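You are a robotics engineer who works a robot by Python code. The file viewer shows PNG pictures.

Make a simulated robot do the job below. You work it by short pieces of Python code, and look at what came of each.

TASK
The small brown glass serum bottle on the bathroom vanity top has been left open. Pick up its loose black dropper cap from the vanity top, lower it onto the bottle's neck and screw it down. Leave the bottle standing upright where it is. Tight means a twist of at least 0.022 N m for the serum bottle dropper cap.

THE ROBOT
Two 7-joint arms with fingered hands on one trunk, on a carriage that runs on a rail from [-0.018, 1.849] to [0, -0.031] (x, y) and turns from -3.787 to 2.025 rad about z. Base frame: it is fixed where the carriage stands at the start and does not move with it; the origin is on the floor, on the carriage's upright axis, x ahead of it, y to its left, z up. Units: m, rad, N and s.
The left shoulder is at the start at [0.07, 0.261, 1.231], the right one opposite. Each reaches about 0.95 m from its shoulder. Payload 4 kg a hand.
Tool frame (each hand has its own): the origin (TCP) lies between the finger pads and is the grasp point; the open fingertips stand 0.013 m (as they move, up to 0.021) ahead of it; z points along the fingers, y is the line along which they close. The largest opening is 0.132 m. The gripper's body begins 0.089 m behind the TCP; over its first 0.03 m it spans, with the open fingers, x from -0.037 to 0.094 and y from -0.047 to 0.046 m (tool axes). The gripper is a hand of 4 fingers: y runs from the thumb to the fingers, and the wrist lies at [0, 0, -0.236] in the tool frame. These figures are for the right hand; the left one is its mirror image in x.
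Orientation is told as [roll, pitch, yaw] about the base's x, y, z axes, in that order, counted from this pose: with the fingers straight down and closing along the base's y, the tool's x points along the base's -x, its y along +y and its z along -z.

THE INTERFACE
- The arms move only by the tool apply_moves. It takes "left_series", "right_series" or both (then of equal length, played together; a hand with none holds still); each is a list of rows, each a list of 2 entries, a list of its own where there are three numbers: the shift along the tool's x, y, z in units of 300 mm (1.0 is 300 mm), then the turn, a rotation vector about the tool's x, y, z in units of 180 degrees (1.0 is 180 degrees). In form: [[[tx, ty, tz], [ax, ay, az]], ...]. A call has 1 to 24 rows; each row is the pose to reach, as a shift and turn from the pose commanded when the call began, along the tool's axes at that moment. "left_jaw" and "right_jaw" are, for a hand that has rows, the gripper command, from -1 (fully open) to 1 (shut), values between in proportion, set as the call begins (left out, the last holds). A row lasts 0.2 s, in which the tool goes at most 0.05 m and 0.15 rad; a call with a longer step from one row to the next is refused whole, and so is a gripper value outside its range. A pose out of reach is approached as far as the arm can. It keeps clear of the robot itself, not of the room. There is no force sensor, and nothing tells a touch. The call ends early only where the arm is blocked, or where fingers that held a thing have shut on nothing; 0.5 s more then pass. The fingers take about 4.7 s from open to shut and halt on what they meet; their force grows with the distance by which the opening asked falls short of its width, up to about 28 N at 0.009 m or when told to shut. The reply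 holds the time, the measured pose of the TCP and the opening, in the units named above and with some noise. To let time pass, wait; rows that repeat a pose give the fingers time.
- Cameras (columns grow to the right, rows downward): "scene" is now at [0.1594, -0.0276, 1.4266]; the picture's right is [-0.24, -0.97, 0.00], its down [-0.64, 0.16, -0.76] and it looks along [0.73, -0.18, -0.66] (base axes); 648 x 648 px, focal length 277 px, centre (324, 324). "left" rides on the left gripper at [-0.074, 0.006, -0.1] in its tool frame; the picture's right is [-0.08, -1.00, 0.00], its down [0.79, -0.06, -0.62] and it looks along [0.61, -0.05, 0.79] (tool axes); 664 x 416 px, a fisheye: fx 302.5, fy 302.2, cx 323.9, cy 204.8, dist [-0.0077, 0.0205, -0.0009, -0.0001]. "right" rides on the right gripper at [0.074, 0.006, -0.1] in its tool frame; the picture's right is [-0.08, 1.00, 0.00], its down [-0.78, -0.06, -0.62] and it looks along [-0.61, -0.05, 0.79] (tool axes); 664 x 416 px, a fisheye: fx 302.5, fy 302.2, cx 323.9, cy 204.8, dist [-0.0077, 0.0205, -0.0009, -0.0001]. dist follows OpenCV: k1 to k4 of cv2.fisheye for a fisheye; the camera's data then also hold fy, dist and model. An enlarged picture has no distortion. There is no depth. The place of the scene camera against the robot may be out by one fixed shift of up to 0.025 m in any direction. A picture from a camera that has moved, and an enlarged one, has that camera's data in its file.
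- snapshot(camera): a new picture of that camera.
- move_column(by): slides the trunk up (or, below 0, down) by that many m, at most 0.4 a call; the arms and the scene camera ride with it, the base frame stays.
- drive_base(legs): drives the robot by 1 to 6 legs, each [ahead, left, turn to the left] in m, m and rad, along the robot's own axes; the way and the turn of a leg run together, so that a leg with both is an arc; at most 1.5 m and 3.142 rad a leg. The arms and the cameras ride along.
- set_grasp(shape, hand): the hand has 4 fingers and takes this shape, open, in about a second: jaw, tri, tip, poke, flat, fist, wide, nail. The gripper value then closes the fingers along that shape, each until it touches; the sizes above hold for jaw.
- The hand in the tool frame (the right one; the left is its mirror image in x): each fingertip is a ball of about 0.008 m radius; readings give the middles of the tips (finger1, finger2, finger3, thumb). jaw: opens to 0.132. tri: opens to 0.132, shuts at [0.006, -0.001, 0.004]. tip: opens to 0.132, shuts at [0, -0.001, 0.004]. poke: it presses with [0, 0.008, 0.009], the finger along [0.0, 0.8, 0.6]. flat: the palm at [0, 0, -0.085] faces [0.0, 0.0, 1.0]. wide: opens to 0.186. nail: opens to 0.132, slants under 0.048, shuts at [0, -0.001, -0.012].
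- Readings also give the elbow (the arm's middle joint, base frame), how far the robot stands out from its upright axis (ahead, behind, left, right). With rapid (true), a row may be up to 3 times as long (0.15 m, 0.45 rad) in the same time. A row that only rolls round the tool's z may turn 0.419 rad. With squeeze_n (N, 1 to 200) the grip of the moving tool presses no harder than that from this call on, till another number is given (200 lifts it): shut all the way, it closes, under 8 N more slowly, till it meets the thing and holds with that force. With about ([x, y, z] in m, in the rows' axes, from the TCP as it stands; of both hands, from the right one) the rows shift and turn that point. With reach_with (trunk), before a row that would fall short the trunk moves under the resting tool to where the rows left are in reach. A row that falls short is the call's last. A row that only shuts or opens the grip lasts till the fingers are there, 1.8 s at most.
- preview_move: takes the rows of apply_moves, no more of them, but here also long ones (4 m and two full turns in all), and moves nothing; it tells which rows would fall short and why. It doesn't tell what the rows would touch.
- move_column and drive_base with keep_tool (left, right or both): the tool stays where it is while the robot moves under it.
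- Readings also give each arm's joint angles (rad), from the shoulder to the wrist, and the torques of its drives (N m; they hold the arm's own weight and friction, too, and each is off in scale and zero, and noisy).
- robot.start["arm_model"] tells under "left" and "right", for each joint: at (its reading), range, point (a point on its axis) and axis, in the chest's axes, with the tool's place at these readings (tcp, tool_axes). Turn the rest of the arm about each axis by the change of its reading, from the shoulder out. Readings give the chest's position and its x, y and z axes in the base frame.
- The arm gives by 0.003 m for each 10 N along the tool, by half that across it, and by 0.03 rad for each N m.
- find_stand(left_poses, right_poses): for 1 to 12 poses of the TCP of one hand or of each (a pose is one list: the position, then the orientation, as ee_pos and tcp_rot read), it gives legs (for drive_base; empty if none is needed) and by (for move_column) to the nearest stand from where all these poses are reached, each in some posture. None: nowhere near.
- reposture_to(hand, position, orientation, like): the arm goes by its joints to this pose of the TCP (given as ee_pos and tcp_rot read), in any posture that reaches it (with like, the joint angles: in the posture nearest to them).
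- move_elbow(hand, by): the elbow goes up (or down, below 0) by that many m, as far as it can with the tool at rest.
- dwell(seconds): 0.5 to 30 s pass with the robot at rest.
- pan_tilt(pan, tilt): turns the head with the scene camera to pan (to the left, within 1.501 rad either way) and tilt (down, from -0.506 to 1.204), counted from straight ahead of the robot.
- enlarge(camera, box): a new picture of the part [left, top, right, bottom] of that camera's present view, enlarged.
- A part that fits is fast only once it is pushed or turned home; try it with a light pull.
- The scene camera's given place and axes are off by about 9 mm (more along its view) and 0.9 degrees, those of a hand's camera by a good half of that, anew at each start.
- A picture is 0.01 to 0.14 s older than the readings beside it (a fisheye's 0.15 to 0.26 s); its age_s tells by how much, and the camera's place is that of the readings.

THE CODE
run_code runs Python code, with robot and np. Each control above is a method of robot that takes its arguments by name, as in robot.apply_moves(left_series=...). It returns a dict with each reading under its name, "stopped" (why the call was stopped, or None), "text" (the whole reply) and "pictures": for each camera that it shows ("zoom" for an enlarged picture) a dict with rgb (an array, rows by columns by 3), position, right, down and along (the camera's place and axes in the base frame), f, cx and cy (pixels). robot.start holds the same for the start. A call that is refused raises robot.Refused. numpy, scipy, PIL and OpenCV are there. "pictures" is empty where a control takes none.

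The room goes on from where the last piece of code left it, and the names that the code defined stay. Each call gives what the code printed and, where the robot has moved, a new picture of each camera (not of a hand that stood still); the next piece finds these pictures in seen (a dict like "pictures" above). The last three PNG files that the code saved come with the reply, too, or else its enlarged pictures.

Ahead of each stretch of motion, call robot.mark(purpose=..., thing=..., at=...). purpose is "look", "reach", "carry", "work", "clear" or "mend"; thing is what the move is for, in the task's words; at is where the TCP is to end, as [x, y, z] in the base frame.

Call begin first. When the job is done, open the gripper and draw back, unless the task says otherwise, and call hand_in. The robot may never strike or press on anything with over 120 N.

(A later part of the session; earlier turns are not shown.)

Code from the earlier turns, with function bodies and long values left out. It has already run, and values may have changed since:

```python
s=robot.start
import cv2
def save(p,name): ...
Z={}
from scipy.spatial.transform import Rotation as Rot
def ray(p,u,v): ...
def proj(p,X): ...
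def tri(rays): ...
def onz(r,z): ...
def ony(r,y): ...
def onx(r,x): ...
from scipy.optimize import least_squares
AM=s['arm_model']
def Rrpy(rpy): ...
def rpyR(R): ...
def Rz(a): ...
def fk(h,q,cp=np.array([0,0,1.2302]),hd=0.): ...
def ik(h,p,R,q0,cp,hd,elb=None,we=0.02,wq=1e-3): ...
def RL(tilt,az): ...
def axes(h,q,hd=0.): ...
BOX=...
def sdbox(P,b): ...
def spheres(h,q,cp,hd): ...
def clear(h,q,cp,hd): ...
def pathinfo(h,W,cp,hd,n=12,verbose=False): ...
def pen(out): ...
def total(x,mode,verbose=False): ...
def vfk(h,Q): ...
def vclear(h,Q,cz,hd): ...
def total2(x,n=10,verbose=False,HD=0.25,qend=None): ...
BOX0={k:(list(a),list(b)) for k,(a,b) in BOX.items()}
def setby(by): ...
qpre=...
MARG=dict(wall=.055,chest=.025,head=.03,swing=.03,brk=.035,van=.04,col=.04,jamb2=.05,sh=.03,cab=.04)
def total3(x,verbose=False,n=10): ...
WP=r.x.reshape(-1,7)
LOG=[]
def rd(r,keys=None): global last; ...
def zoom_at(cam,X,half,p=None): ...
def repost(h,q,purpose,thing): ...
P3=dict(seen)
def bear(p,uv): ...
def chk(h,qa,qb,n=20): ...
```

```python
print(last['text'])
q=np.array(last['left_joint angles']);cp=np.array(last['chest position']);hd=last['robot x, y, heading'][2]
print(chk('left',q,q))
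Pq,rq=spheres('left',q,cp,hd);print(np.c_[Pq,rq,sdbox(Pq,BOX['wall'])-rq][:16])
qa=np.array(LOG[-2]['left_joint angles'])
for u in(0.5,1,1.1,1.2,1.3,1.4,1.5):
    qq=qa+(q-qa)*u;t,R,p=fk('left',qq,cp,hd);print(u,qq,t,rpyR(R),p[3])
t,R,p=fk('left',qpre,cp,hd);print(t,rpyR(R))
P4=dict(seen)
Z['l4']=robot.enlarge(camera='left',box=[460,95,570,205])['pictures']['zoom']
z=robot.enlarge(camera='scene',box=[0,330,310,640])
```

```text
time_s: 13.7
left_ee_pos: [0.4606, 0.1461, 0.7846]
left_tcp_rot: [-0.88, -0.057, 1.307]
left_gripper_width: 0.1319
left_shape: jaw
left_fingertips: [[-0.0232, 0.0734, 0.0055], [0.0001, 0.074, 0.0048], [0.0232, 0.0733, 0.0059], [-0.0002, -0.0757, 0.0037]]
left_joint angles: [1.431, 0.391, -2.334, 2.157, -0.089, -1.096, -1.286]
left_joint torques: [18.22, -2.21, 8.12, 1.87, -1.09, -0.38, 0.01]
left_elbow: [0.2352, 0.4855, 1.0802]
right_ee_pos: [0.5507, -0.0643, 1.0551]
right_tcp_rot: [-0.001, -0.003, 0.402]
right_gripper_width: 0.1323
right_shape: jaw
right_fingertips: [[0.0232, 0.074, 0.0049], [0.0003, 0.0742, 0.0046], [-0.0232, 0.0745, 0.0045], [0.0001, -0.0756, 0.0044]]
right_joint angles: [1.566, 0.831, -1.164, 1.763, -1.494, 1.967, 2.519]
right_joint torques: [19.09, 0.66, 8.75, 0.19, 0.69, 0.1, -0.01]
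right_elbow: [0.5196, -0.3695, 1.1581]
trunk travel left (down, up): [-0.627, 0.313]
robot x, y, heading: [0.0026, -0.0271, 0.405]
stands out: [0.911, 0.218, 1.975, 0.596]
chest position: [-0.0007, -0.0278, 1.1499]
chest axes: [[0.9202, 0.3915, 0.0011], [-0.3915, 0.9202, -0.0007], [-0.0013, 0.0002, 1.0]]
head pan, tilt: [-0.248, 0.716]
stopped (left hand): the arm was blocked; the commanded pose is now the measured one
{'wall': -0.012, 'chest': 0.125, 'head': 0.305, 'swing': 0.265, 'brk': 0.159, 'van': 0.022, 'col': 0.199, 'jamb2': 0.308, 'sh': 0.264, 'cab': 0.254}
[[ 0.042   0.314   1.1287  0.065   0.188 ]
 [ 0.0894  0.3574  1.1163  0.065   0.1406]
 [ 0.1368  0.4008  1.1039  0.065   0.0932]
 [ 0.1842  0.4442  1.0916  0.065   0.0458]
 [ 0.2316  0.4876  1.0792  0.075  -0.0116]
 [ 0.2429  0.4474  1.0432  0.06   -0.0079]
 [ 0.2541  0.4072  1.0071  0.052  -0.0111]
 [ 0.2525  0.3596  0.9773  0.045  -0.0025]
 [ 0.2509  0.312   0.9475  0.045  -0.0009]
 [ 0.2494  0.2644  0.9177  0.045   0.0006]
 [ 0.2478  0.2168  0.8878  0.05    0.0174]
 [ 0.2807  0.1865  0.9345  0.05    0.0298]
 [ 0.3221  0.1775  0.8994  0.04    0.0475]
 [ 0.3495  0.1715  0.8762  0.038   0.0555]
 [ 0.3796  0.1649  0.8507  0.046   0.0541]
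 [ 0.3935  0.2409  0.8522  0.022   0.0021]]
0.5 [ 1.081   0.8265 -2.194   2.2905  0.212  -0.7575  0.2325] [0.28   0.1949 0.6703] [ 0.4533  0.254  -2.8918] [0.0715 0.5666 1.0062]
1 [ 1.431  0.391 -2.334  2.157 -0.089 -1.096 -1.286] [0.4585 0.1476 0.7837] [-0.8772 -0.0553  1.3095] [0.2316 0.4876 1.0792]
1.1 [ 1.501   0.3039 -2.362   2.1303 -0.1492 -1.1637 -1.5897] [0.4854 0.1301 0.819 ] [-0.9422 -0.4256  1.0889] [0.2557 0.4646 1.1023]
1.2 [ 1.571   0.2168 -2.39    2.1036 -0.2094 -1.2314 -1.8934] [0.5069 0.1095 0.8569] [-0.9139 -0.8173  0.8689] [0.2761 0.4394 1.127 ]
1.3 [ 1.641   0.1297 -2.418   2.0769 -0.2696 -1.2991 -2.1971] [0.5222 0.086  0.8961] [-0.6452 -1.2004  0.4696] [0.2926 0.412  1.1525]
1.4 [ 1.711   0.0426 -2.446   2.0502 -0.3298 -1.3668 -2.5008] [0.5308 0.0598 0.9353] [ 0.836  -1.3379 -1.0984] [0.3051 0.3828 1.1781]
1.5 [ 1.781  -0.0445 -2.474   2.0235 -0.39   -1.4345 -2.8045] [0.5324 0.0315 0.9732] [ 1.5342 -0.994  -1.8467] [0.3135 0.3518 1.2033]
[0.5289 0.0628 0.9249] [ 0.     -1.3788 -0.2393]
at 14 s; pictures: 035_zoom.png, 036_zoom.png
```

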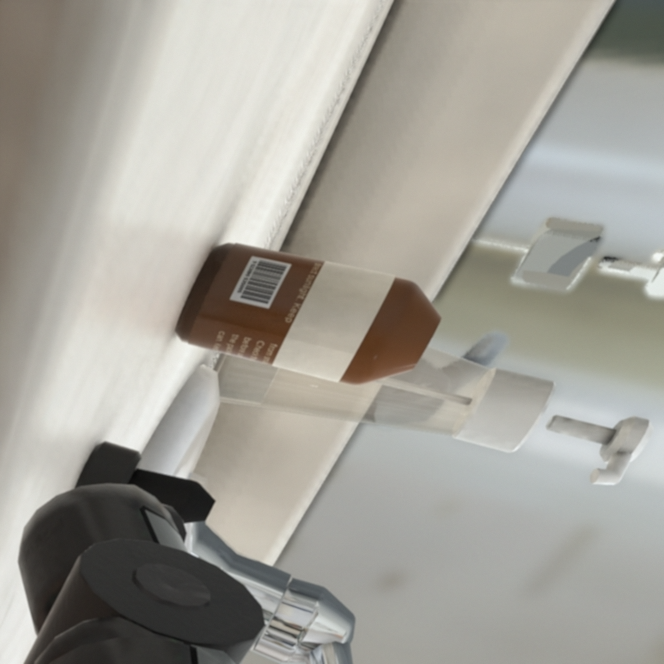

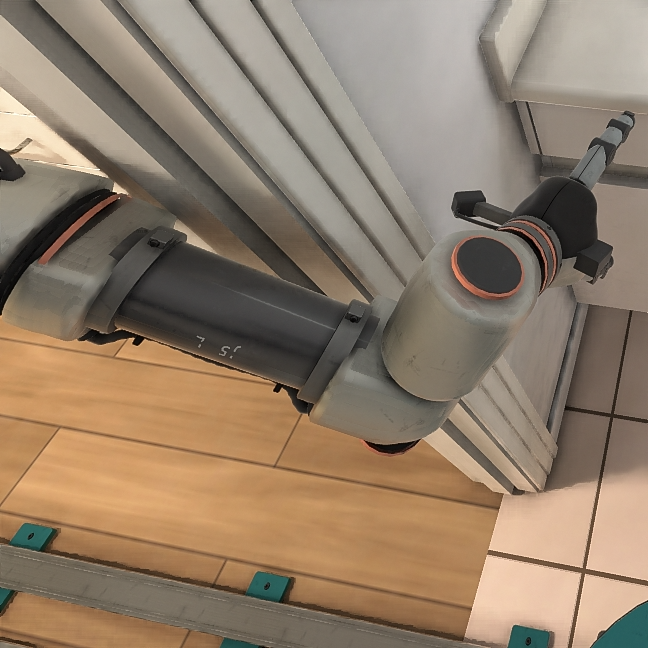

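```python
def jac(h,q,cp,hd):
    t,R,p=fk(h,q,cp,hd);ax=axes(h,q,hd)
    J=np.vstack([np.cross(ax,t-p).T,ax.T]);Je=np.zeros((3,7));Je[:,:3]=np.cross(ax[:3],p[3]-p[:3]).T
    return J,Je
def track(h,q,p,R,cp,hd,it=4):
    for _ in range(it):
        t,Rt,_p=fk(h,q,cp,hd);J,_e=jac(h,q,cp,hd)
        q=q+np.linalg.pinv(J)@np.r_[p-t,Rot.from_matrix(R@Rt.T).as_rotvec()]
    return q
def selfmotion(h,q,cp,hd,n=80,step=0.05,sign=-1):
    t,R,_=fk(h,q,cp,hd);out=[q];prev=None
    for i in range(n):
        J,Je=jac(h,q,cp,hd);v=np.linalg.svd(J)[2][-1]
        if prev is None: v*=np.sign(sign*(Je@v)[2])
        else: v*=np.sign(v@prev)
        prev=v;q=track(h,q+step*v,t,R,cp,hd,2);out.append(q)
    return np.array(out)
Q=selfmotion('left',q,cp,hd)
for qq in Q[::5]:
    c=chk('left',qq,qq,2);Pq,rq=spheres('left',qq,cp,hd)
    print(qq.round(2),fk('left',qq,cp,hd)[2][3],(sdbox(Pq,BOX['wall'])-rq)[:13].min().round(3),c['chest'])
# chest shape from the left camera
a=s['pictures']['left'];b=P3['left']
save(np.vstack([cv2.resize(a['rgb'][200:416,250:664],None,fx=2.5,fy=2.5),cv2.resize(b['rgb'][180:396,150:564],None,fx=2.5,fy=2.5)]),'a.png')
```

```text
[ 1.43  0.39 -2.33  2.16 -0.09 -1.1  -1.29] [0.2316 0.4876 1.0792] -0.012 0.125
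[ 1.31  0.45 -2.2   2.16 -0.08 -1.11 -1.44] [0.2082 0.4984 1.0418] 0.007 0.118
[ 1.18  0.5  -2.06  2.16 -0.07 -1.13 -1.6 ] [0.1841 0.5023 1.0051] 0.016 0.111
[ 1.04  0.52 -1.91  2.16 -0.06 -1.15 -1.74] [0.1598 0.4999 0.9697] 0.024 0.106
[ 0.9   0.53 -1.77  2.16 -0.06 -1.16 -1.89] [0.1355 0.4915 0.9357] 0.03 0.101
[ 0.76  0.52 -1.62  2.16 -0.06 -1.18 -2.03] [0.1115 0.4772 0.9036] 0.03 0.098
[ 0.62  0.5  -1.47  2.16 -0.06 -1.19 -2.18] [0.0878 0.4569 0.8733] 0.03 0.095
[ 0.49  0.45 -1.33  2.16 -0.06 -1.21 -2.32] [0.0647 0.4304 0.8456] 0.03 0.087
[ 0.36  0.38 -1.19  2.16 -0.07 -1.23 -2.48] [0.0428 0.3976 0.821 ] 0.03 0.075
[ 0.25  0.3  -1.06  2.16 -0.08 -1.24 -2.64] [0.0227 0.3584 0.8008] 0.03 0.058
[ 0.14  0.2  -0.94  2.16 -0.09 -1.25 -2.8 ] [0.0055 0.3136 0.7861] 0.03 0.041
[ 0.05  0.09 -0.84  2.15 -0.11 -1.26 -2.97] [-0.008   0.2643  0.7781] 0.03 0.028
[-0.04 -0.03 -0.74  2.15 -0.13 -1.27 -3.14] [-0.0168  0.2122  0.7777] 0.03 0.016
[-0.11 -0.17 -0.64  2.15 -0.15 -1.27 -3.32] [-0.0204  0.1592  0.7853] 0.03 0.003
[-0.17 -0.31 -0.56  2.14 -0.17 -1.27 -3.49] [-0.0184  0.1073  0.8008] 0.03 -0.01
[-0.22 -0.46 -0.48  2.14 -0.19 -1.27 -3.67] [-0.0108  0.0587  0.824 ] 0.03 -0.023
[-0.26 -0.61 -0.4   2.13 -0.21 -1.26 -3.84] [0.0022 0.015  0.8539] 0.03 -0.049
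at 14 s; pictures: a.png
```

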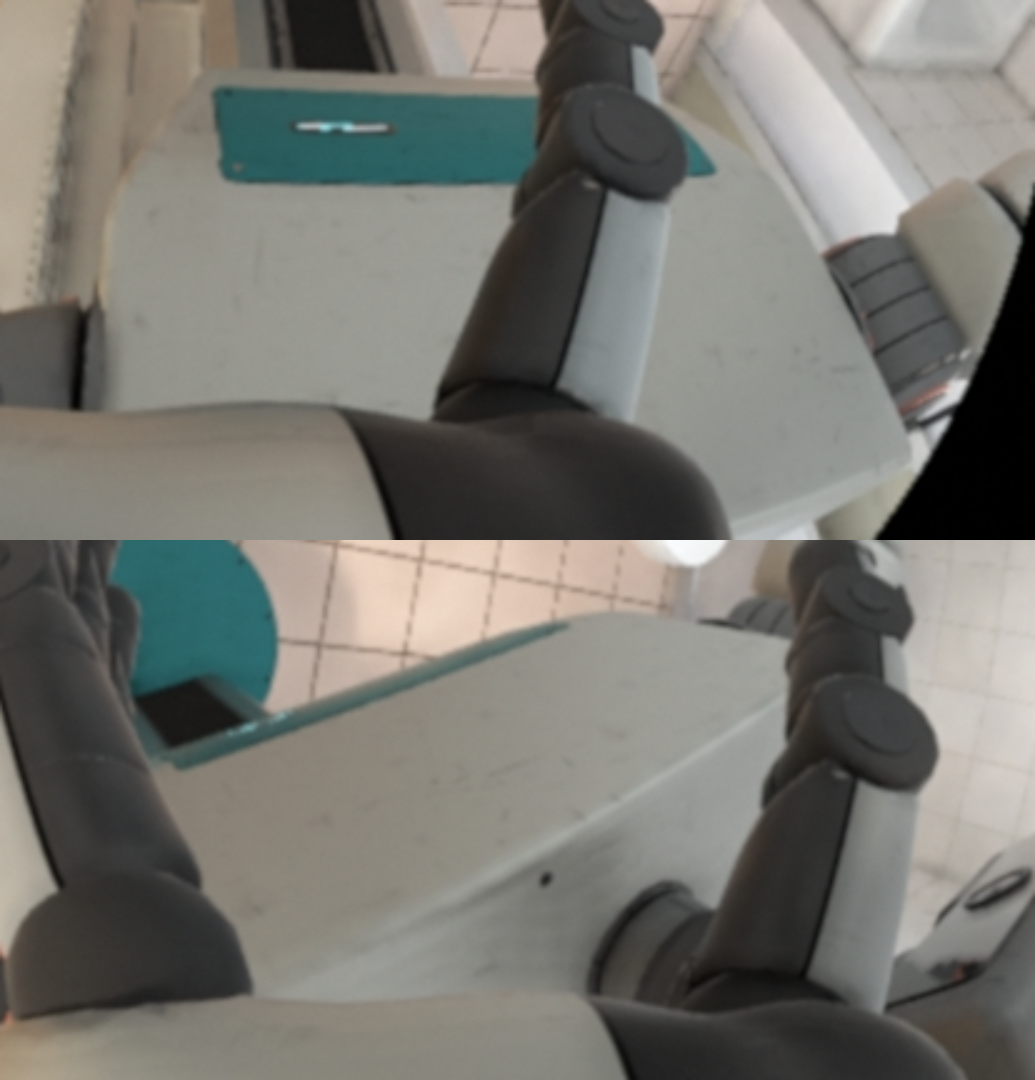

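```python
robot.mark(purpose='mend',thing='serum bottle',at=last['left_ee_pos'])
r=robot.move_elbow(hand='left',by=-0.29);rd(r,['left','chest']);print(r['text'][-200:])
q=np.array(r['left_joint angles']);print(chk('left',q,q))
```

```text
stopped: None t 16.1
  left_ee_pos [0.4603, 0.1474, 0.7828]
  left_tcp_rot [-0.876, -0.053, 1.307]
  left_gripper_width 0.1319
  left_shape jaw
  left_fingertips [[-0.0232, 0.0734, 0.0055], [0.0001, 0.074, 0.0048], [0.0232, 0.0733, 0.0059], [-0.0002, -0.0757, 0.0037]]
  left_joint angles [0.171, 0.232, -0.976, 2.154, -0.086, -1.246, -2.751]
  left_joint torques [8.69, -3.42, 1.72, 7.03, -1.21, 0.57, 0.0]
  left_elbow [0.014, 0.3254, 0.7885]
  trunk travel left (down, up) [-0.627, 0.313]
  chest position [0.0022, -0.027, 1.1504]
ds out: [0.911, 0.218, 1.975, 0.597]
chest position: [0.0022, -0.027, 1.1504]
chest axes: [[0.9202, 0.3915, -0.0003], [-0.3915, 0.9202, -0.0002], [0.0002, 0.0003, 1.0]]
head pan, tilt: [-0.248, 0.716]
{'wall': 0.001, 'chest': 0.046, 'head': 0.306, 'swing': 0.337, 'brk': 0.158, 'van': 0.021, 'col': 0.136, 'jamb2': 0.241, 'sh': 0.265, 'cab': 0.264}
at 16 s; pictures: scene
```

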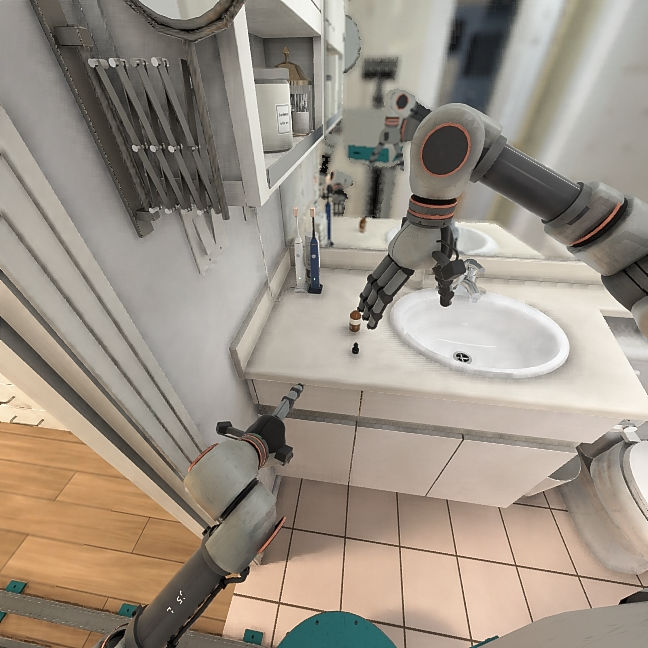

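```python
r=robot.snapshot(camera='left');print(r.keys(),r['text']);print([robot.snapshot(camera='left')['pictures']['left']['position'] for i in range(3)])
print('top',tri([ray(Z['b2'],289,203),ray(Z['r3'],284,575),ray(Z['l4'],428,342)]))
print('captop',tri([ray(Z['c2'],299,265),ray(Z['r3'],392,182),ray(Z['l4'],211,509)]))
def RD(tilt,az): return RL(tilt,az)@Rz(np.pi)
from scipy.interpolate import CubicSpline
from scipy.spatial.transform import Slerp,RotationSpline
def pose(h): return np.array(last[h+'_ee_pos']),Rrpy(last[h+'_tcp_rot'])
def path(p0,R0_,p1,R1,n,via=None,ease=True):
    u=np.arange(1,n+1)/n
    if ease: u=0.6*u+0.4*(3*u**2-2*u**3)
    if via is None: Pp=p0+(p1-p0)*u[:,None]
    else: Pp=((1-u)**2)[:,None]*p0+(2*u*(1-u))[:,None]*np.array(via)+(u**2)[:,None]*p1
    rv=Rot.from_matrix(R0_.T@R1).as_rotvec()
    return [(Pp[i],R0_@Rot.from_rotvec(rv*u[i]).as_matrix()) for i in range(n)]
def rows(p0,R0_,poses):
    return [[[float(x) for x in R0_.T@(p-p0)/0.3],[float(x) for x in Rot.from_matrix(R0_.T@R).as_rotvec()/np.pi]] for p,R in poses]
def sim(h,poses,q=None,every=3):
    cp=np.array(last['chest position']);hd=last['robot x, y, heading'][2]
    if q is None: q=np.array(last[h+'_joint angles'])
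    for i,(p,R) in enumerate(poses):
        q=track(h,q,p,R,cp,hd)
        if i%every==0 or i==len(poses)-1:
            c=chk(h,q,q,2);print(i,p.round(3),q.round(2),fk(h,q,cp,hd)[2][3].round(3),{k:c[k] for k in('wall','van','chest','brk','cab','swing')})
    return q
p0,Rl=pose('left');AZ=np.radians(-14);TL=np.radians(32)
pw=np.array([0.545,0.062,0.895])
pl=path(p0,Rl,pw,RD(TL,AZ),16,via=[0.455,0.06,0.90])
qq=sim('left',pl)
qf=sim('left',path(pw,RD(TL,AZ),np.array([0.728,0.016,0.872]),RD(TL,AZ),8),qq,2)
for x in selfmotion('left',qf,cp,hd,30)[::3]: print(x.round(2),fk('left',x,cp,hd)[2][3].round(3),chk('left',x,x,2)['wall'])
```

```text
dict_keys(['stopped', 'text', 'taken', 'pictures']) taken
[array([0.4   , 0.2372, 0.8456]), array([0.4   , 0.2372, 0.8456]), array([0.4   , 0.2372, 0.8456])]
top (array([0.7516, 0.0222, 0.8739]), [np.float64(0.005249406654182258), np.float64(0.005407221072882757), np.float64(0.005085131016368763)])
captop (array([0.6623, 0.0137, 0.8451]), [np.float64(0.0052316931714611985), np.float64(0.005377477843672425), np.float64(0.005522311616575543)])
0 [0.46  0.14  0.792] [ 0.16  0.2  -0.97  2.17 -0.09 -1.28 -2.71] [0.014 0.315 0.787] {'wall': 0.008, 'van': 0.023, 'chest': 0.04, 'brk': 0.154, 'cab': 0.259, 'swing': 0.33}
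3 [0.462 0.114 0.827] [ 0.12  0.05 -0.92  2.2  -0.13 -1.37 -2.56] [0.024 0.26  0.782] {'wall': 0.034, 'van': 0.038, 'chest': 0.019, 'brk': 0.136, 'cab': 0.237, 'swing': 0.301}
6 [0.473 0.089 0.86 ] [ 0.07 -0.13 -0.87  2.19 -0.19 -1.42 -2.36] [0.036 0.191 0.787] {'wall': 0.067, 'van': 0.057, 'chest': -0.0, 'brk': 0.113, 'cab': 0.213, 'swing': 0.272}
9 [0.493 0.072 0.883] [ 0.03 -0.32 -0.81  2.14 -0.25 -1.41 -2.15] [0.047 0.127 0.804] {'wall': 0.092, 'van': 0.062, 'chest': -0.02, 'brk': 0.093, 'cab': 0.191, 'swing': 0.251}
12 [0.52  0.063 0.894] [-0.   -0.47 -0.73  2.05 -0.3  -1.34 -1.96] [0.058 0.078 0.827] {'wall': 0.101, 'van': 0.049, 'chest': -0.033, 'brk': 0.078, 'cab': 0.172, 'swing': 0.237}
15 [0.545 0.062 0.895] [-0.01 -0.57 -0.66  1.97 -0.32 -1.27 -1.82] [0.069 0.048 0.848] {'wall': 0.105, 'van': 0.03, 'chest': -0.05, 'brk': 0.065, 'cab': 0.159, 'swing': 0.228}
0 [0.562 0.058 0.893] [ 0.02 -0.59 -0.64  1.91 -0.32 -1.24 -1.81] [0.081 0.049 0.852] {'wall': 0.109, 'van': 0.021, 'chest': -0.053, 'brk': 0.056, 'cab': 0.15, 'swing': 0.228}
2 [0.609 0.046 0.887] [ 0.14 -0.63 -0.58  1.73 -0.31 -1.16 -1.78] [0.115 0.052 0.865] {'wall': 0.121, 'van': 0.014, 'chest': -0.06, 'brk': 0.042, 'cab': 0.133, 'swing': 0.233}
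4 [0.664 0.032 0.88 ] [ 0.28 -0.66 -0.5   1.49 -0.31 -1.05 -1.72] [0.156 0.06  0.885] {'wall': 0.134, 'van': 0.007, 'chest': -0.05, 'brk': 0.052, 'cab': 0.128, 'swing': 0.245}
6 [0.711 0.02  0.874] [ 0.44 -0.69 -0.43  1.25 -0.3  -0.94 -1.66] [0.193 0.071 0.908] {'wall': 0.145, 'van': 0.001, 'chest': -0.011, 'brk': 0.065, 'cab': 0.137, 'swing': 0.251}
7 [0.728 0.016 0.872] [ 0.5  -0.69 -0.41  1.16 -0.3  -0.9  -1.62] [0.207 0.076 0.919] {'wall': 0.135, 'van': -0.001, 'chest': 0.003, 'brk': 0.07, 'cab': 0.141, 'swing': 0.254}
[ 0.5  -0.69 -0.41  1.16 -0.3  -0.9  -1.62] [0.204 0.075 0.918] 0.135
[ 0.52 -0.63 -0.5   1.17 -0.26 -0.91 -1.54] [0.207 0.094 0.909] 0.116
[ 0.54 -0.57 -0.59  1.18 -0.21 -0.93 -1.45] [0.211 0.114 0.902] 0.097
[ 0.58 -0.51 -0.67  1.19 -0.16 -0.94 -1.36] [0.216 0.134 0.898] 0.077
[ 0.61 -0.45 -0.76  1.2  -0.11 -0.94 -1.28] [0.222 0.155 0.896] 0.056
[ 0.66 -0.39 -0.85  1.21 -0.07 -0.95 -1.19] [0.228 0.176 0.896] 0.035
[ 0.7  -0.34 -0.93  1.22 -0.02 -0.95 -1.1 ] [0.235 0.196 0.9  ] 0.015
[ 0.75 -0.29 -1.02  1.23  0.02 -0.94 -1.  ] [0.243 0.216 0.905] -0.004
[ 0.8  -0.25 -1.11  1.24  0.06 -0.93 -0.91] [0.251 0.235 0.914] -0.022
[ 0.86 -0.21 -1.2   1.24  0.1  -0.92 -0.82] [0.259 0.252 0.924] -0.037
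[ 0.92 -0.18 -1.29  1.25  0.14 -0.91 -0.73] [0.267 0.268 0.937] -0.047
at 16 s; pictures: none, as the robot has not moved
```

```python
def tochest(p,cp,hd):
    p=dict(p);C=Rz(hd).T
    p['position']=C@(p['position']-cp)
    for k in('right','down','along'):p[k]=C@p[k]
    return p
a=tochest(s['pictures']['left'],np.array([0,0,1.2302]),0);b=tochest(P3['left'],np.array([0.0014,-0.0266,1.1498]),0.402)
X1=tri([ray(a,340,272),ray(b,222,271)]);X2=tri([ray(a,535.6,268.8),ray(b,377,214)]);print(X1,X2)
xf=(X1[0][0]+X2[0][0])/2
for uv in[(329,228),(298,272),(291,320),(614,385),(570,280)]: print(uv,onx(ray(a,*uv),xf))
def upperclear(q):
    p=fk('left',q,np.zeros(3),0)[2];d=(p[2]-p[1]);d/=np.linalg.norm(d)
    S=np.array([p[1]+d*x for x in(0.08,0.12,0.16,0.2,0.25,0.3)])
    return sdbox(S,([-0.1,-0.185,-0.2],[xf,0.185,0.1])).round(3)
for hd_ in(0.4,0.3,0.22,0.15):
  cp_=np.array([0.002,-0.027,1.15])
  qr,e=ik('right',np.array([0.745,0.02,0.91]),Rrpy([0,0,0]),np.array(s['right_joint angles']),cp_,hd_);print(hd_,'R',qr.round(2),round(e,4))
  for az in(-14,-25):
    for ey in(0.175,0.195):
        q,e=ik('left',np.array([0.742,0.02,0.86]),RD(TL,np.radians(az)),np.array([.6,-.3,-.8,1.2,-.1,-.9,-1.2]),cp_,hd_,elb=np.array([0.24,ey,0.88]),we=0.01,wq=1e-4)
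        c=clear('left',q,cp_,hd_);print('  ',az,q.round(2),round(e,4),fk('left',q,cp_,hd_)[2][3].round(3),round(c['wall'],3),upperclear(q))
print(upperclear(qpre),upperclear(np.array(last['left_joint angles'])))
```

```text
(array([ 0.1353,  0.1191, -0.0947]), [np.float64(0.003483907968999672), np.float64(0.003483907968999675)]) (array([ 0.1339, -0.1396, -0.0982]), [np.float64(0.005168818996467427), np.float64(0.005168818996467439)])
(329, 228) [ 0.1346  0.1325 -0.1613]
(298, 272) [ 0.1346  0.1647 -0.0931]
(291, 320) [ 0.1346  0.168  -0.0371]
(614, 385) [ 0.1346 -0.1677  0.0756]
(570, 280) [ 0.1346 -0.1858 -0.0746]
0.4 R [ 1.46  0.48 -1.31  0.91 -1.78  1.67  2.37] 0.0
   -14 [ 0.7  -0.38 -0.87  1.13 -0.04 -0.89 -1.15] 0.0 [0.241 0.185 0.904] 0.022 [0.047 0.033 0.036 0.055 0.085 0.116]
   -14 [ 0.71 -0.36 -0.89  1.13 -0.03 -0.89 -1.13] 0.0 [0.242 0.19  0.905] 0.017 [0.048 0.034 0.038 0.057 0.087 0.119]
   -25 [ 0.69 -0.38 -0.73  1.16  0.19 -0.89 -1.54] 0.0 [0.241 0.184 0.904] 0.022 [0.046 0.031 0.033 0.053 0.082 0.113]
   -25 [ 0.7  -0.36 -0.77  1.17  0.21 -0.89 -1.5 ] 0.0 [0.243 0.193 0.904] 0.014 [0.048 0.034 0.037 0.056 0.086 0.117]
0.3 R [ 1.49  0.29 -1.34  0.72 -1.78  1.65  2.28] 0.0
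   -14 [ 0.62 -0.33 -0.74  1.26 -0.11 -0.95 -1.22] 0.0 [0.244 0.174 0.883] 0.03 [0.05  0.037 0.034 0.047 0.073 0.105]
   -14 [ 0.65 -0.28 -0.81  1.26 -0.07 -0.95 -1.15] 0.0 [0.249 0.191 0.884] 0.012 [0.054 0.043 0.043 0.056 0.082 0.114]
   -25 [ 0.62 -0.34 -0.61  1.29  0.13 -0.97 -1.58] 0.0 [0.245 0.174 0.883] 0.029 [0.05  0.036 0.033 0.046 0.072 0.104]
   -25 [ 0.65 -0.29 -0.69  1.3   0.16 -0.95 -1.5 ] 0.0 [0.249 0.193 0.883] 0.011 [0.053 0.042 0.041 0.054 0.08  0.113]
0.22 R [ 1.51  0.12 -1.35  0.52 -1.79  1.63  2.18] 0.0
   -14 [ 0.58 -0.28 -0.67  1.36 -0.13 -1.   -1.24] 0.0 [0.249 0.172 0.868] 0.028 [0.054 0.043 0.038 0.046 0.068 0.102]
   -14 [ 0.61 -0.22 -0.74  1.36 -0.1  -1.   -1.16] 0.0 [0.255 0.191 0.869] 0.009 [0.058 0.049 0.047 0.057 0.078 0.111]
   -25 [ 0.58 -0.28 -0.55  1.39  0.1  -1.01 -1.58] 0.0 [0.249 0.172 0.869] 0.028 [0.054 0.042 0.037 0.045 0.067 0.101]
   -25 [ 0.6  -0.23 -0.62  1.4   0.13 -1.   -1.5 ] 0.0 [0.254 0.192 0.869] 0.009 [0.058 0.049 0.046 0.055 0.076 0.109]
0.15 R [ 1.54 -0.08 -1.36  0.25 -1.79  1.59  2.04] 0.0001
   -14 [ 0.55 -0.23 -0.61  1.44 -0.15 -1.04 -1.25] 0.0 [0.253 0.171 0.857] 0.028 [0.058 0.049 0.043 0.047 0.065 0.1  ]
   -14 [ 0.57 -0.18 -0.68  1.44 -0.12 -1.04 -1.17] 0.0 [0.26  0.19  0.858] 0.008 [0.062 0.055 0.052 0.059 0.076 0.109]
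   -25 [ 0.54 -0.24 -0.49  1.48  0.08 -1.05 -1.58] 0.0 [0.254 0.171 0.857] 0.028 [0.057 0.047 0.041 0.045 0.063 0.099]
   -25 [ 0.56 -0.18 -0.57  1.48  0.11 -1.04 -1.5 ] 0.0 [0.259 0.191 0.857] 0.007 [0.062 0.054 0.051 0.057 0.074 0.108]
[0.067 0.063 0.059 0.054 0.068 0.106] [0.094 0.104 0.113 0.122 0.139 0.169]
at 16 s; pictures: none, as the robot has not moved
```

```python
CMD={'left':pose('left'),'right':pose('right')}
def go(left=None,right=None,**kw):
    a={}
    if left is not None: a['left_series']=rows(*CMD['left'],left)
    if right is not None: a['right_series']=rows(*CMD['right'],right)
    r=robot.apply_moves(**a,**kw)
    hs=[h for h,v in(('left',left),('right',right)) if v is not None]
    rd(r,[h+'_' for h in hs]+['chest p'])
    for h,v in(('left',left),('right',right)):
        if v is not None:
            CMD[h]=v[-1] if not r['stopped'] else pose(h)
            p,R=pose(h);q=np.array(r[h+'_joint angles'])
            print(h,'err',(p-v[-1][0]).round(4),Rot.from_matrix(R@v[-1][1].T).as_rotvec().round(4),chk(h,q,q,2))
    extra=[l for l in r['text'].split('\n') if l.split(':')[0] not in r]
    if extra: print(extra)
    return r
pl=path(*CMD['left'],pw,RD(TL,AZ),16,via=[0.455,0.06,0.90])
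robot.mark(purpose='reach',thing='serum bottle',at=[float(x) for x in pw])
r=go(left=pl[:8])
```

```text
stopped: None t 18.1
  left_ee_pos [0.4803, 0.0824, 0.8691]
  left_tcp_rot [-0.769, 0.6, 1.832]
  left_gripper_width 0.1319
  left_shape jaw
  left_fingertips [[-0.0232, 0.0734, 0.0055], [0.0001, 0.074, 0.0048], [0.0232, 0.0733, 0.0059], [-0.0002, -0.0757, 0.0037]]
  left_joint angles [0.138, -0.112, -0.913, 2.182, -0.176, -1.44, -2.159]
  left_joint torques [7.86, -8.43, -0.26, 6.61, -0.7, 0.82, -0.07]
  left_elbow [0.0551, 0.2041, 0.7915]
  chest position [0.0021, -0.0272, 1.1499]
left err [ 0.0015  0.0001 -0.0004] [-0.0022  0.0056  0.0043] {'wall': 0.079, 'chest': 0.008, 'head': 0.223, 'swing': 0.262, 'brk': 0.104, 'van': 0.061, 'col': 0.054, 'jamb2': 0.253, 'sh': 0.252, 'cab': 0.203}
at 18 s; pictures: scene, left
```

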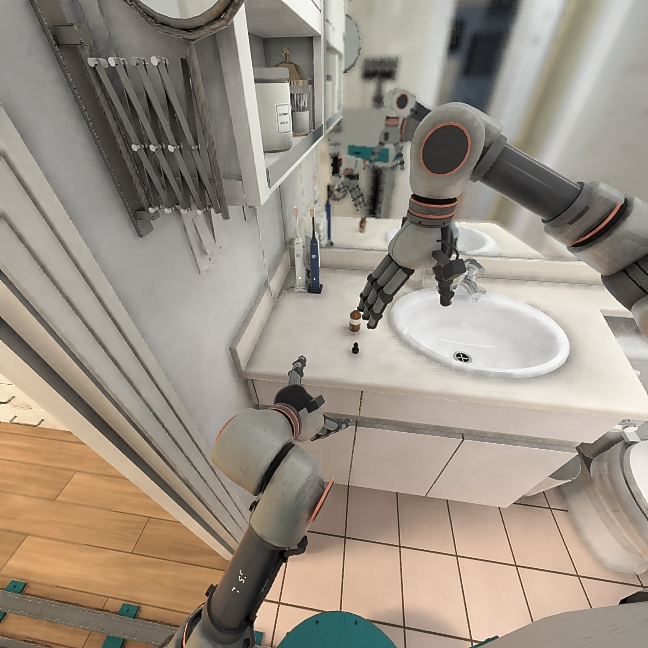

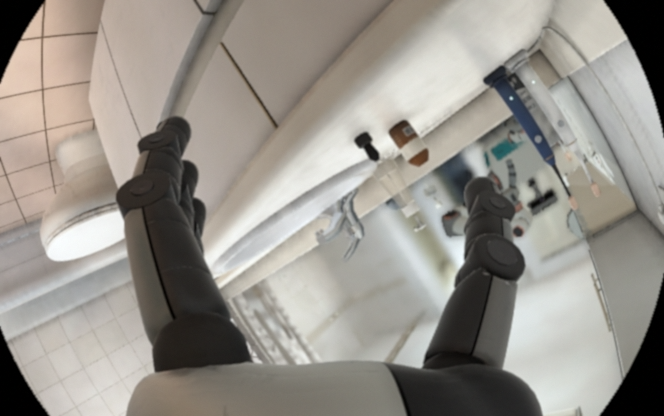

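```python
Z['l5']=robot.enlarge(camera='left',box=[342,95,442,195])['pictures']['zoom'];Z['l5']['pose']=pose('left')
r=go(left=pl[8:])
Z['l6']=zoom_at('left',[0.68,0.01,0.845],65);Z['l6']['pose']=pose('left')
```

```text
stopped: None t 20.6
  left_ee_pos [0.5451, 0.0613, 0.897]
  left_tcp_rot [-0.005, 1.013, 2.902]
  left_gripper_width 0.1319
  left_shape jaw
  left_fingertips [[-0.0232, 0.0734, 0.0055], [0.0001, 0.074, 0.0048], [0.0232, 0.0733, 0.0059], [-0.0002, -0.0757, 0.0037]]
  left_joint angles [0.344, -0.113, -0.974, 2.004, -0.152, -1.346, -1.178]
  left_joint torques [10.78, -9.95, 1.5, 5.95, -1.08, 0.77, 0.01]
  left_elbow [0.1199, 0.231, 0.8078]
  chest position [0.002, -0.0273, 1.1501]
left err [ 0.0001 -0.0007  0.002 ] [ 0.0024 -0.0013  0.009 ] {'wall': 0.083, 'chest': 0.02, 'head': 0.241, 'swing': 0.235, 'brk': 0.064, 'van': 0.029, 'col': 0.098, 'jamb2': 0.273, 'sh': 0.304, 'cab': 0.158}
at 21 s; pictures: scene, left, 045_zoom.png, 048_zoom.png
```

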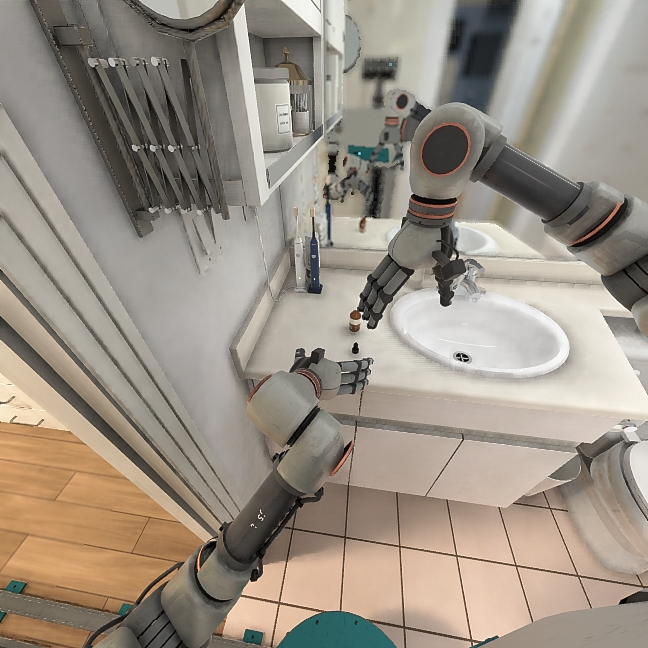

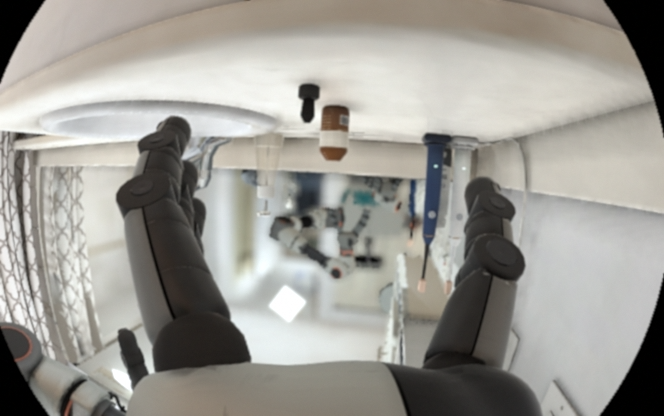

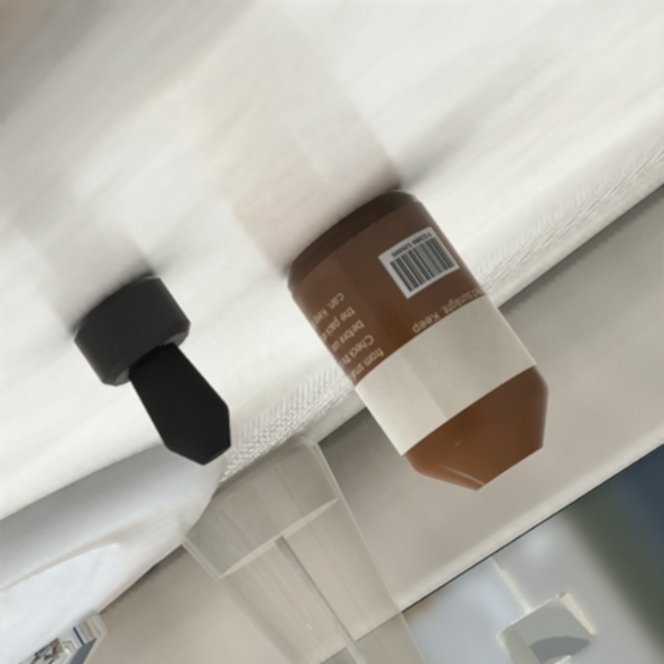

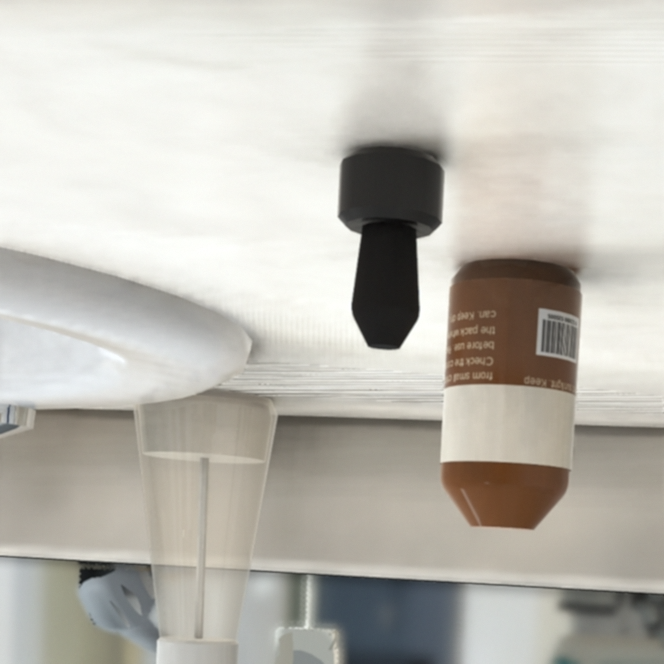

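```python
def corr(p,x):
    # x: shift (camera axes) and turn (camera axes)
    A=np.stack([p['right'],p['down'],p['along']],1);U,_,Vt=np.linalg.svd(A);A=U@Vt
    q=dict(p);q['position']=p['position']+A@x[:3];A2=A@Rot.from_rotvec(x[3:]).as_matrix()
    q['right'],q['down'],q['along']=A2.T;return q
OBS=[('scene','b','bt',(288,166)),('scene','b2','bt',(289,203)),('right','r3','bt',(284,575)),('left','l4','bt',(428,342)),('left','l5','bt',(509,467)),('left','l6','bt',(502,527)),
('scene','c','ct',(294,245)),('scene','c2','ct',(299,265)),('right','r3','ct',(392,182)),('left','l4','ct',(211,509)),('left','l5','ct',(217,455)),('left','l6','ct',(383,347))]
CI={'scene':0,'left':1,'right':2}
def f(x):
    C=x[:18].reshape(3,6);X={'bt':x[18:21],'ct':x[21:24]};e=[]
    for cam,k,n,uv in OBS:
        o,d=ray(corr(Z[k],C[CI[cam]]),*uv);e+=list(np.cross(X[n]-o,d)/0.001)
    e+=list(C[0]/[.008,.008,.012,.009,.009,.009])+list((C[1:]/[.003,.003,.004,.005,.005,.005]).ravel())
    return np.array(e)
r=least_squares(f,np.r_[np.zeros(18),0.74,0.02,0.88,0.65,0.01,0.85],x_scale=0.01)
print(r.x[:18].reshape(3,6),r.x[18:],r.cost,np.sqrt(np.diag(np.linalg.inv(r.jac.T@r.jac)))[18:])
BT=r.x[18:21];CT=r.x[21:24]
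cpN=np.array([0.002,-0.0272,1.15]);hdN=0.402
def emu(h,poses,hd_,cz_):
    C=Rz(hdN-hd_);cp_=np.array([0.002,-0.0272,cz_])
    ps=[(C@(p-cp_)+cpN,C@R) for p,R in poses]
    return robot.preview_move(**{h+'_series':rows(*CMD[h],ps)})['text'].split('\n')[:-1]
for hd_,cz_ in[(-0.1,1.22),(-0.15,1.22),(-0.2,1.22),(-0.25,1.22),(-0.3,1.22),(-0.2,1.15),(-0.3,1.15)]:
    print(hd_,cz_,'R',emu('right',[(BT+[-0.07,-0.07,0.03],RD(TL,np.radians(45))),(BT+[0,0,-0.022],RD(TL,np.radians(45)))],hd_,cz_))
    print('   L',emu('left',[(CT+[0,0,0.05],Rrpy([0,0,np.pi])),(CT+[0,0,-0.017],Rrpy([0,0,np.pi])),(BT+[0,0,0.04],Rrpy([0,0,np.pi]))],hd_,cz_))
```

```text
[[-0.0066  0.0019  0.003  -0.0035 -0.0046  0.0027]
 [-0.0026 -0.0001 -0.0012 -0.0025 -0.003  -0.001 ]
 [ 0.0015  0.0041  0.0002 -0.0044  0.0017  0.0001]] [0.7525 0.027  0.8727 0.6624 0.0185 0.8449] 5.204015540170309 [0.0037 0.0017 0.002  0.0031 0.0018 0.002 ]
-0.1 1.22 R ['right hand would fall short: row 1, 2 (row 1: the arm would meet the other arm; short by 0.052 m and 0.297 rad; the last pose is in reach with the trunk moved by -0.05 m; with reach_with the robot looks for a place from which the rows are in reach)']
   L ['every row is in reach']
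-0.15 1.22 R ['right hand would fall short: row 1, 2 (row 1: the arm would meet the other arm; short by 0.046 m and 0.244 rad; another posture of the arm reaches the last pose; with reach_with the robot looks for a place from which the rows are in reach)']
   L ['every row is in reach']
-0.2 1.22 R ['right hand would fall short: row 1, 2 (row 1: the arm would meet the other arm; short by 0.039 m and 0.192 rad; another posture of the arm reaches the last pose; with reach_with the robot looks for a place from which the rows are in reach)']
   L ['every row is in reach']
-0.25 1.22 R ['right hand would fall short: row 1, 2 (row 1: the arm would meet the other arm; short by 0.059 m and 0.279 rad; another posture of the arm reaches the last pose; with reach_with the robot looks for a place from which the rows are in reach)']
   L ['every row is in reach']
-0.3 1.22 R ['right hand would fall short: row 1, 2 (row 1: the arm would meet the other arm; short by 0.067 m and 0.279 rad; the last pose is in reach with the trunk moved by -0.1 m; with reach_with the robot looks for a place from which the rows are in reach)']
   L ['every row is in reach']
-0.2 1.15 R ['right hand would fall short: row 1, 2 (row 1: the arm would meet the other arm; short by 0.008 m and 0.035 rad; another posture of the arm reaches the last pose; with reach_with the robot looks for a place from which the rows are in reach)']
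   L ['every row is in reach']
-0.3 1.15 R ['right hand would fall short: row 1 (row 1: the arm would meet the other arm; short by 0.011 m and 0.052 rad; the last pose is in reach with the trunk moved by -0.05 m; with reach_with the robot looks for a place from which the rows are in reach)']
   L ['every row is in reach']
at 21 s; pictures: scene
```

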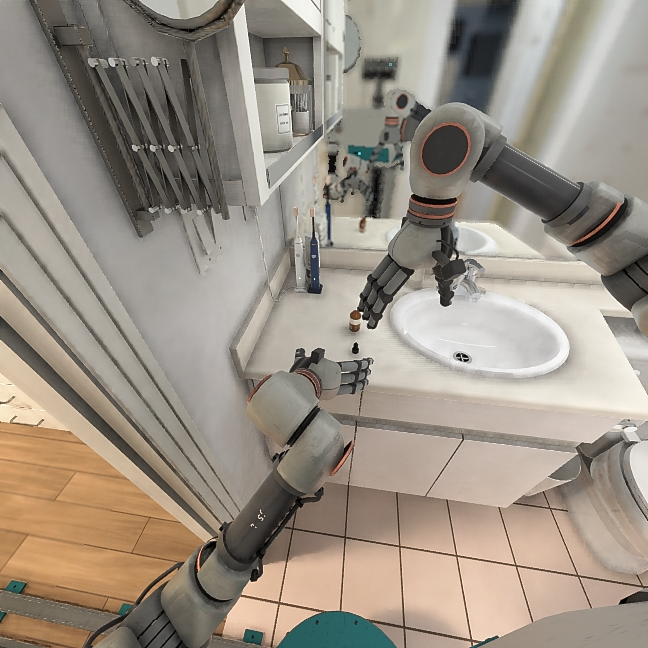

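```python
for h in AM: AM[h]['range'][1][0]=-0.123
BOX0['van']=([0.555,-0.61,0],[1.1,0.3,0.815]);BOX0['wall']=([0.30,0.27,0],[2,2,3]);setby(0)
for hd_ in(-0.1,-0.15,-0.2,-0.25,-0.3):
  for cz_ in(1.15,1.21):
    cp_=np.array([0.002,-0.0272,cz_]);print('hd',hd_,'cz',cz_)
    for n,p in(('cap',CT+[0,0,-0.017]),('over',BT+[0,0,0.035])):
        q,e=ik('left',p,Rrpy([0,0,np.pi]),np.array([1.1,-.1,-.5,.9,-.2,-1.7,-1.2]),cp_,hd_,elb=np.array([0.47,0.0,1.0]),we=0.003,wq=1e-4)
        c=clear('left',q,cp_,hd_);print('   L',n,q.round(2),round(e,4),fk('left',q,cp_,hd_)[2][3].round(3),{k:round(float(c[k]),3) for k in('wall','brk','cab')})
    for tl,az in((32,35),(32,50)):
        q,e=ik('right',BT+[0,0,-0.022],RL(np.radians(tl),np.radians(az)),np.array([1.1,0,-1,.9,-1.5,.7,2.5]),cp_,hd_,elb=np.array([0.35,-0.5,1.0]),we=0.0005,wq=1e-4)
        c=clear('right',q,cp_,hd_);print('   R',az,q.round(2),round(e,4),fk('right',q,cp_,hd_)[2][3].round(3),round(c['van'],3))
```

```text
hd -0.1 cz 1.15
   L cap [ 0.94  0.13 -0.8   1.42  0.77 -2.   -0.62] 0.0 [0.412 0.221 0.948] {'wall': -0.026, 'brk': 0.047, 'cab': 0.115}
   L over [ 1.21 -0.11 -0.5   0.83  0.46 -1.96 -0.99] 0.0 [0.444 0.134 1.045] {'wall': 0.031, 'brk': -0.038, 'cab': 0.059}
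   R 35 [ 1.21  0.15 -1.37  1.12 -2.32  0.57  2.01] 0.0 [ 0.392 -0.354  1.023] 0.003
   R 50 [ 1.12  0.15 -1.28  0.94 -1.67  0.51  1.11] 0.0 [ 0.381 -0.353  0.996] 0.003
hd -0.1 cz 1.21
   L cap [ 0.76 -0.11 -0.46  1.26  0.26 -1.98 -0.95] 0.0 [0.364 0.143 0.961] {'wall': 0.038, 'brk': 0.056, 'cab': 0.115}
   L over [ 1.13 -0.11 -0.52  0.79  0.44 -1.85 -1.01] 0.0 [0.436 0.134 1.079] {'wall': 0.032, 'brk': -0.049, 'cab': 0.032}
   R 35 [ 1.11  0.11 -1.36  1.01 -2.35  0.46  1.94] 0.0 [ 0.38  -0.339  1.05 ] 0.003
   R 50 [ 1.    0.09 -1.2   0.82 -1.61  0.47  0.88] 0.0 [ 0.364 -0.33   1.018] 0.003
hd -0.15 cz 1.15
   L cap [ 0.93  0.22 -0.81  1.5   0.83 -2.   -0.56] 0.0 [0.424 0.234 0.947] {'wall': -0.039, 'brk': 0.043, 'cab': 0.115}
   L over [ 1.17 -0.11 -0.34  0.86  0.3  -2.   -1.05] 0.0063 [0.45  0.116 1.033] {'wall': 0.038, 'brk': -0.018, 'cab': 0.071}
   R 35 [ 1.22  0.07 -1.41  1.04 -2.25  0.53  1.94] 0.0 [ 0.382 -0.345  1.028] 0.003
   R 50 [ 1.12  0.06 -1.26  0.86 -1.63  0.53  1.02] 0.0 [ 0.369 -0.339  0.994] 0.003
hd -0.15 cz 1.21
   L cap [ 0.74  0.02 -0.54  1.37  0.4  -2.   -0.84] 0.0 [0.378 0.169 0.954] {'wall': 0.019, 'brk': 0.051, 'cab': 0.115}
   L over [ 1.07 -0.11 -0.34  0.87  0.26 -1.92 -1.07] 0.0 [0.437 0.118 1.059] {'wall': 0.039, 'brk': -0.032, 'cab': 0.051}
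   R 35 [ 1.13  0.03 -1.41  0.92 -2.26  0.42  1.86] 0.0 [ 0.371 -0.328  1.056] 0.003
   R 50 [ 1.   -0.   -1.18  0.72 -1.56  0.49  0.78] 0.0 [ 0.353 -0.314  1.019] 0.003
hd -0.2 cz 1.15
   L cap [ 0.75 -0.11 -0.28  1.32  0.11 -2.   -1.04] 0.0509 [0.382 0.11  0.902] {'wall': 0.053, 'brk': 0.1, 'cab': 0.14}
   L over [ 1.16 -0.11 -0.21  0.84  0.16 -2.   -1.12] 0.0179 [0.457 0.097 1.031] {'wall': 0.048, 'brk': -0.003, 'cab': 0.076}
   R 35 [ 1.23 -0.01 -1.44  0.95 -2.17  0.49  1.86] 0.0 [ 0.371 -0.335  1.031] 0.003
   R 50 [ 1.11 -0.03 -1.24  0.77 -1.59  0.54  0.92] 0.0 [ 0.357 -0.324  0.994] 0.003
hd -0.2 cz 1.21
   L cap [ 0.68 -0.11 -0.27  1.34  0.09 -2.   -1.05] 0.0133 [0.362 0.115 0.941] {'wall': 0.056, 'brk': 0.082, 'cab': 0.121}
   L over [ 1.02 -0.11 -0.2   0.95  0.12 -1.97 -1.12] 0.0 [0.438 0.102 1.044] {'wall': 0.048, 'brk': -0.011, 'cab': 0.068}
   R 35 [ 1.14 -0.05 -1.45  0.82 -2.14  0.38  1.75] 0.0 [ 0.361 -0.316  1.06 ] 0.003
   R 50 [ 1.   -0.1  -1.15  0.62 -1.52  0.51  0.66] 0.0 [ 0.342 -0.296  1.022] 0.003
hd -0.25 cz 1.15
   L cap [ 0.71 -0.11 -0.19  1.37  0.02 -2.   -1.1 ] 0.0585 [0.378 0.097 0.889] {'wall': 0.06, 'brk': 0.102, 'cab': 0.144}
   L over [ 1.15 -0.11 -0.06  0.84  0.01 -2.   -1.19] 0.0277 [0.463 0.079 1.029] {'wall': 0.056, 'brk': 0.006, 'cab': 0.078}
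   R 35 [ 1.24 -0.09 -1.46  0.86 -2.07  0.45  1.76] 0.0 [ 0.359 -0.323  1.033] 0.003
   R 50 [ 1.14 -0.11 -1.3   0.67 -1.45  0.53  0.81] 0.0 [ 0.349 -0.311  1.003] 0.003
hd -0.25 cz 1.21
   L cap [ 0.64 -0.11 -0.19  1.38  0.02 -2.   -1.1 ] 0.0203 [0.361 0.101 0.932] {'wall': 0.062, 'brk': 0.089, 'cab': 0.125}
   L over [ 0.99 -0.11 -0.07  1.    0.   -2.   -1.19] 0.0033 [0.44  0.084 1.034] {'wall': 0.057, 'brk': 0.009, 'cab': 0.072}
   R 35 [ 1.14 -0.11 -1.46  0.75 -2.03  0.35  1.62] 0.0049 [ 0.347 -0.309  1.059] 0.004
   R 50 [ 1.25 -0.11 -2.04  0.75 -0.15  0.18  0.14] 0.0066 [ 0.356 -0.315  1.083] 0.004
hd -0.3 cz 1.15
   L cap [ 0.67 -0.11 -0.1   1.43 -0.06 -2.   -1.15] 0.0648 [0.375 0.083 0.879] {'wall': 0.068, 'brk': 0.103, 'cab': 0.147}
   L over [ 1.15 -0.11  0.09  0.85 -0.14 -2.   -1.26] 0.0354 [0.469 0.06  1.026] {'wall': 0.06, 'brk': 0.018, 'cab': 0.079}
   R 35 [ 1.23 -0.11 -1.46  0.86 -2.04  0.44  1.71] 0.0144 [ 0.345 -0.33   1.031] 0.005
   R 50 [ 1.29 -0.11 -1.8   0.75 -0.82  0.32  0.65] 0.0154 [ 0.348 -0.332  1.042] 0.005
hd -0.3 cz 1.21
   L cap [ 0.61 -0.11 -0.1   1.42 -0.05 -2.   -1.15] 0.0262 [0.359 0.088 0.924] {'wall': 0.068, 'brk': 0.095, 'cab': 0.128}
   L over [ 0.98 -0.11  0.05  1.03 -0.11 -2.   -1.25] 0.0107 [0.444 0.067 1.029] {'wall': 0.062, 'brk': 0.02, 'cab': 0.073}
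   R 35 [ 1.13 -0.11 -1.46  0.8  -2.05  0.35  1.62] 0.0257 [ 0.331 -0.326  1.056] 0.008
   R 50 [ 1.17 -0.11 -1.67  1.02  1.15 -0.3  -1.47] 0.0182 [ 0.334 -0.327  1.063] 0.007
at 21 s; pictures: none, as the robot has not moved
```

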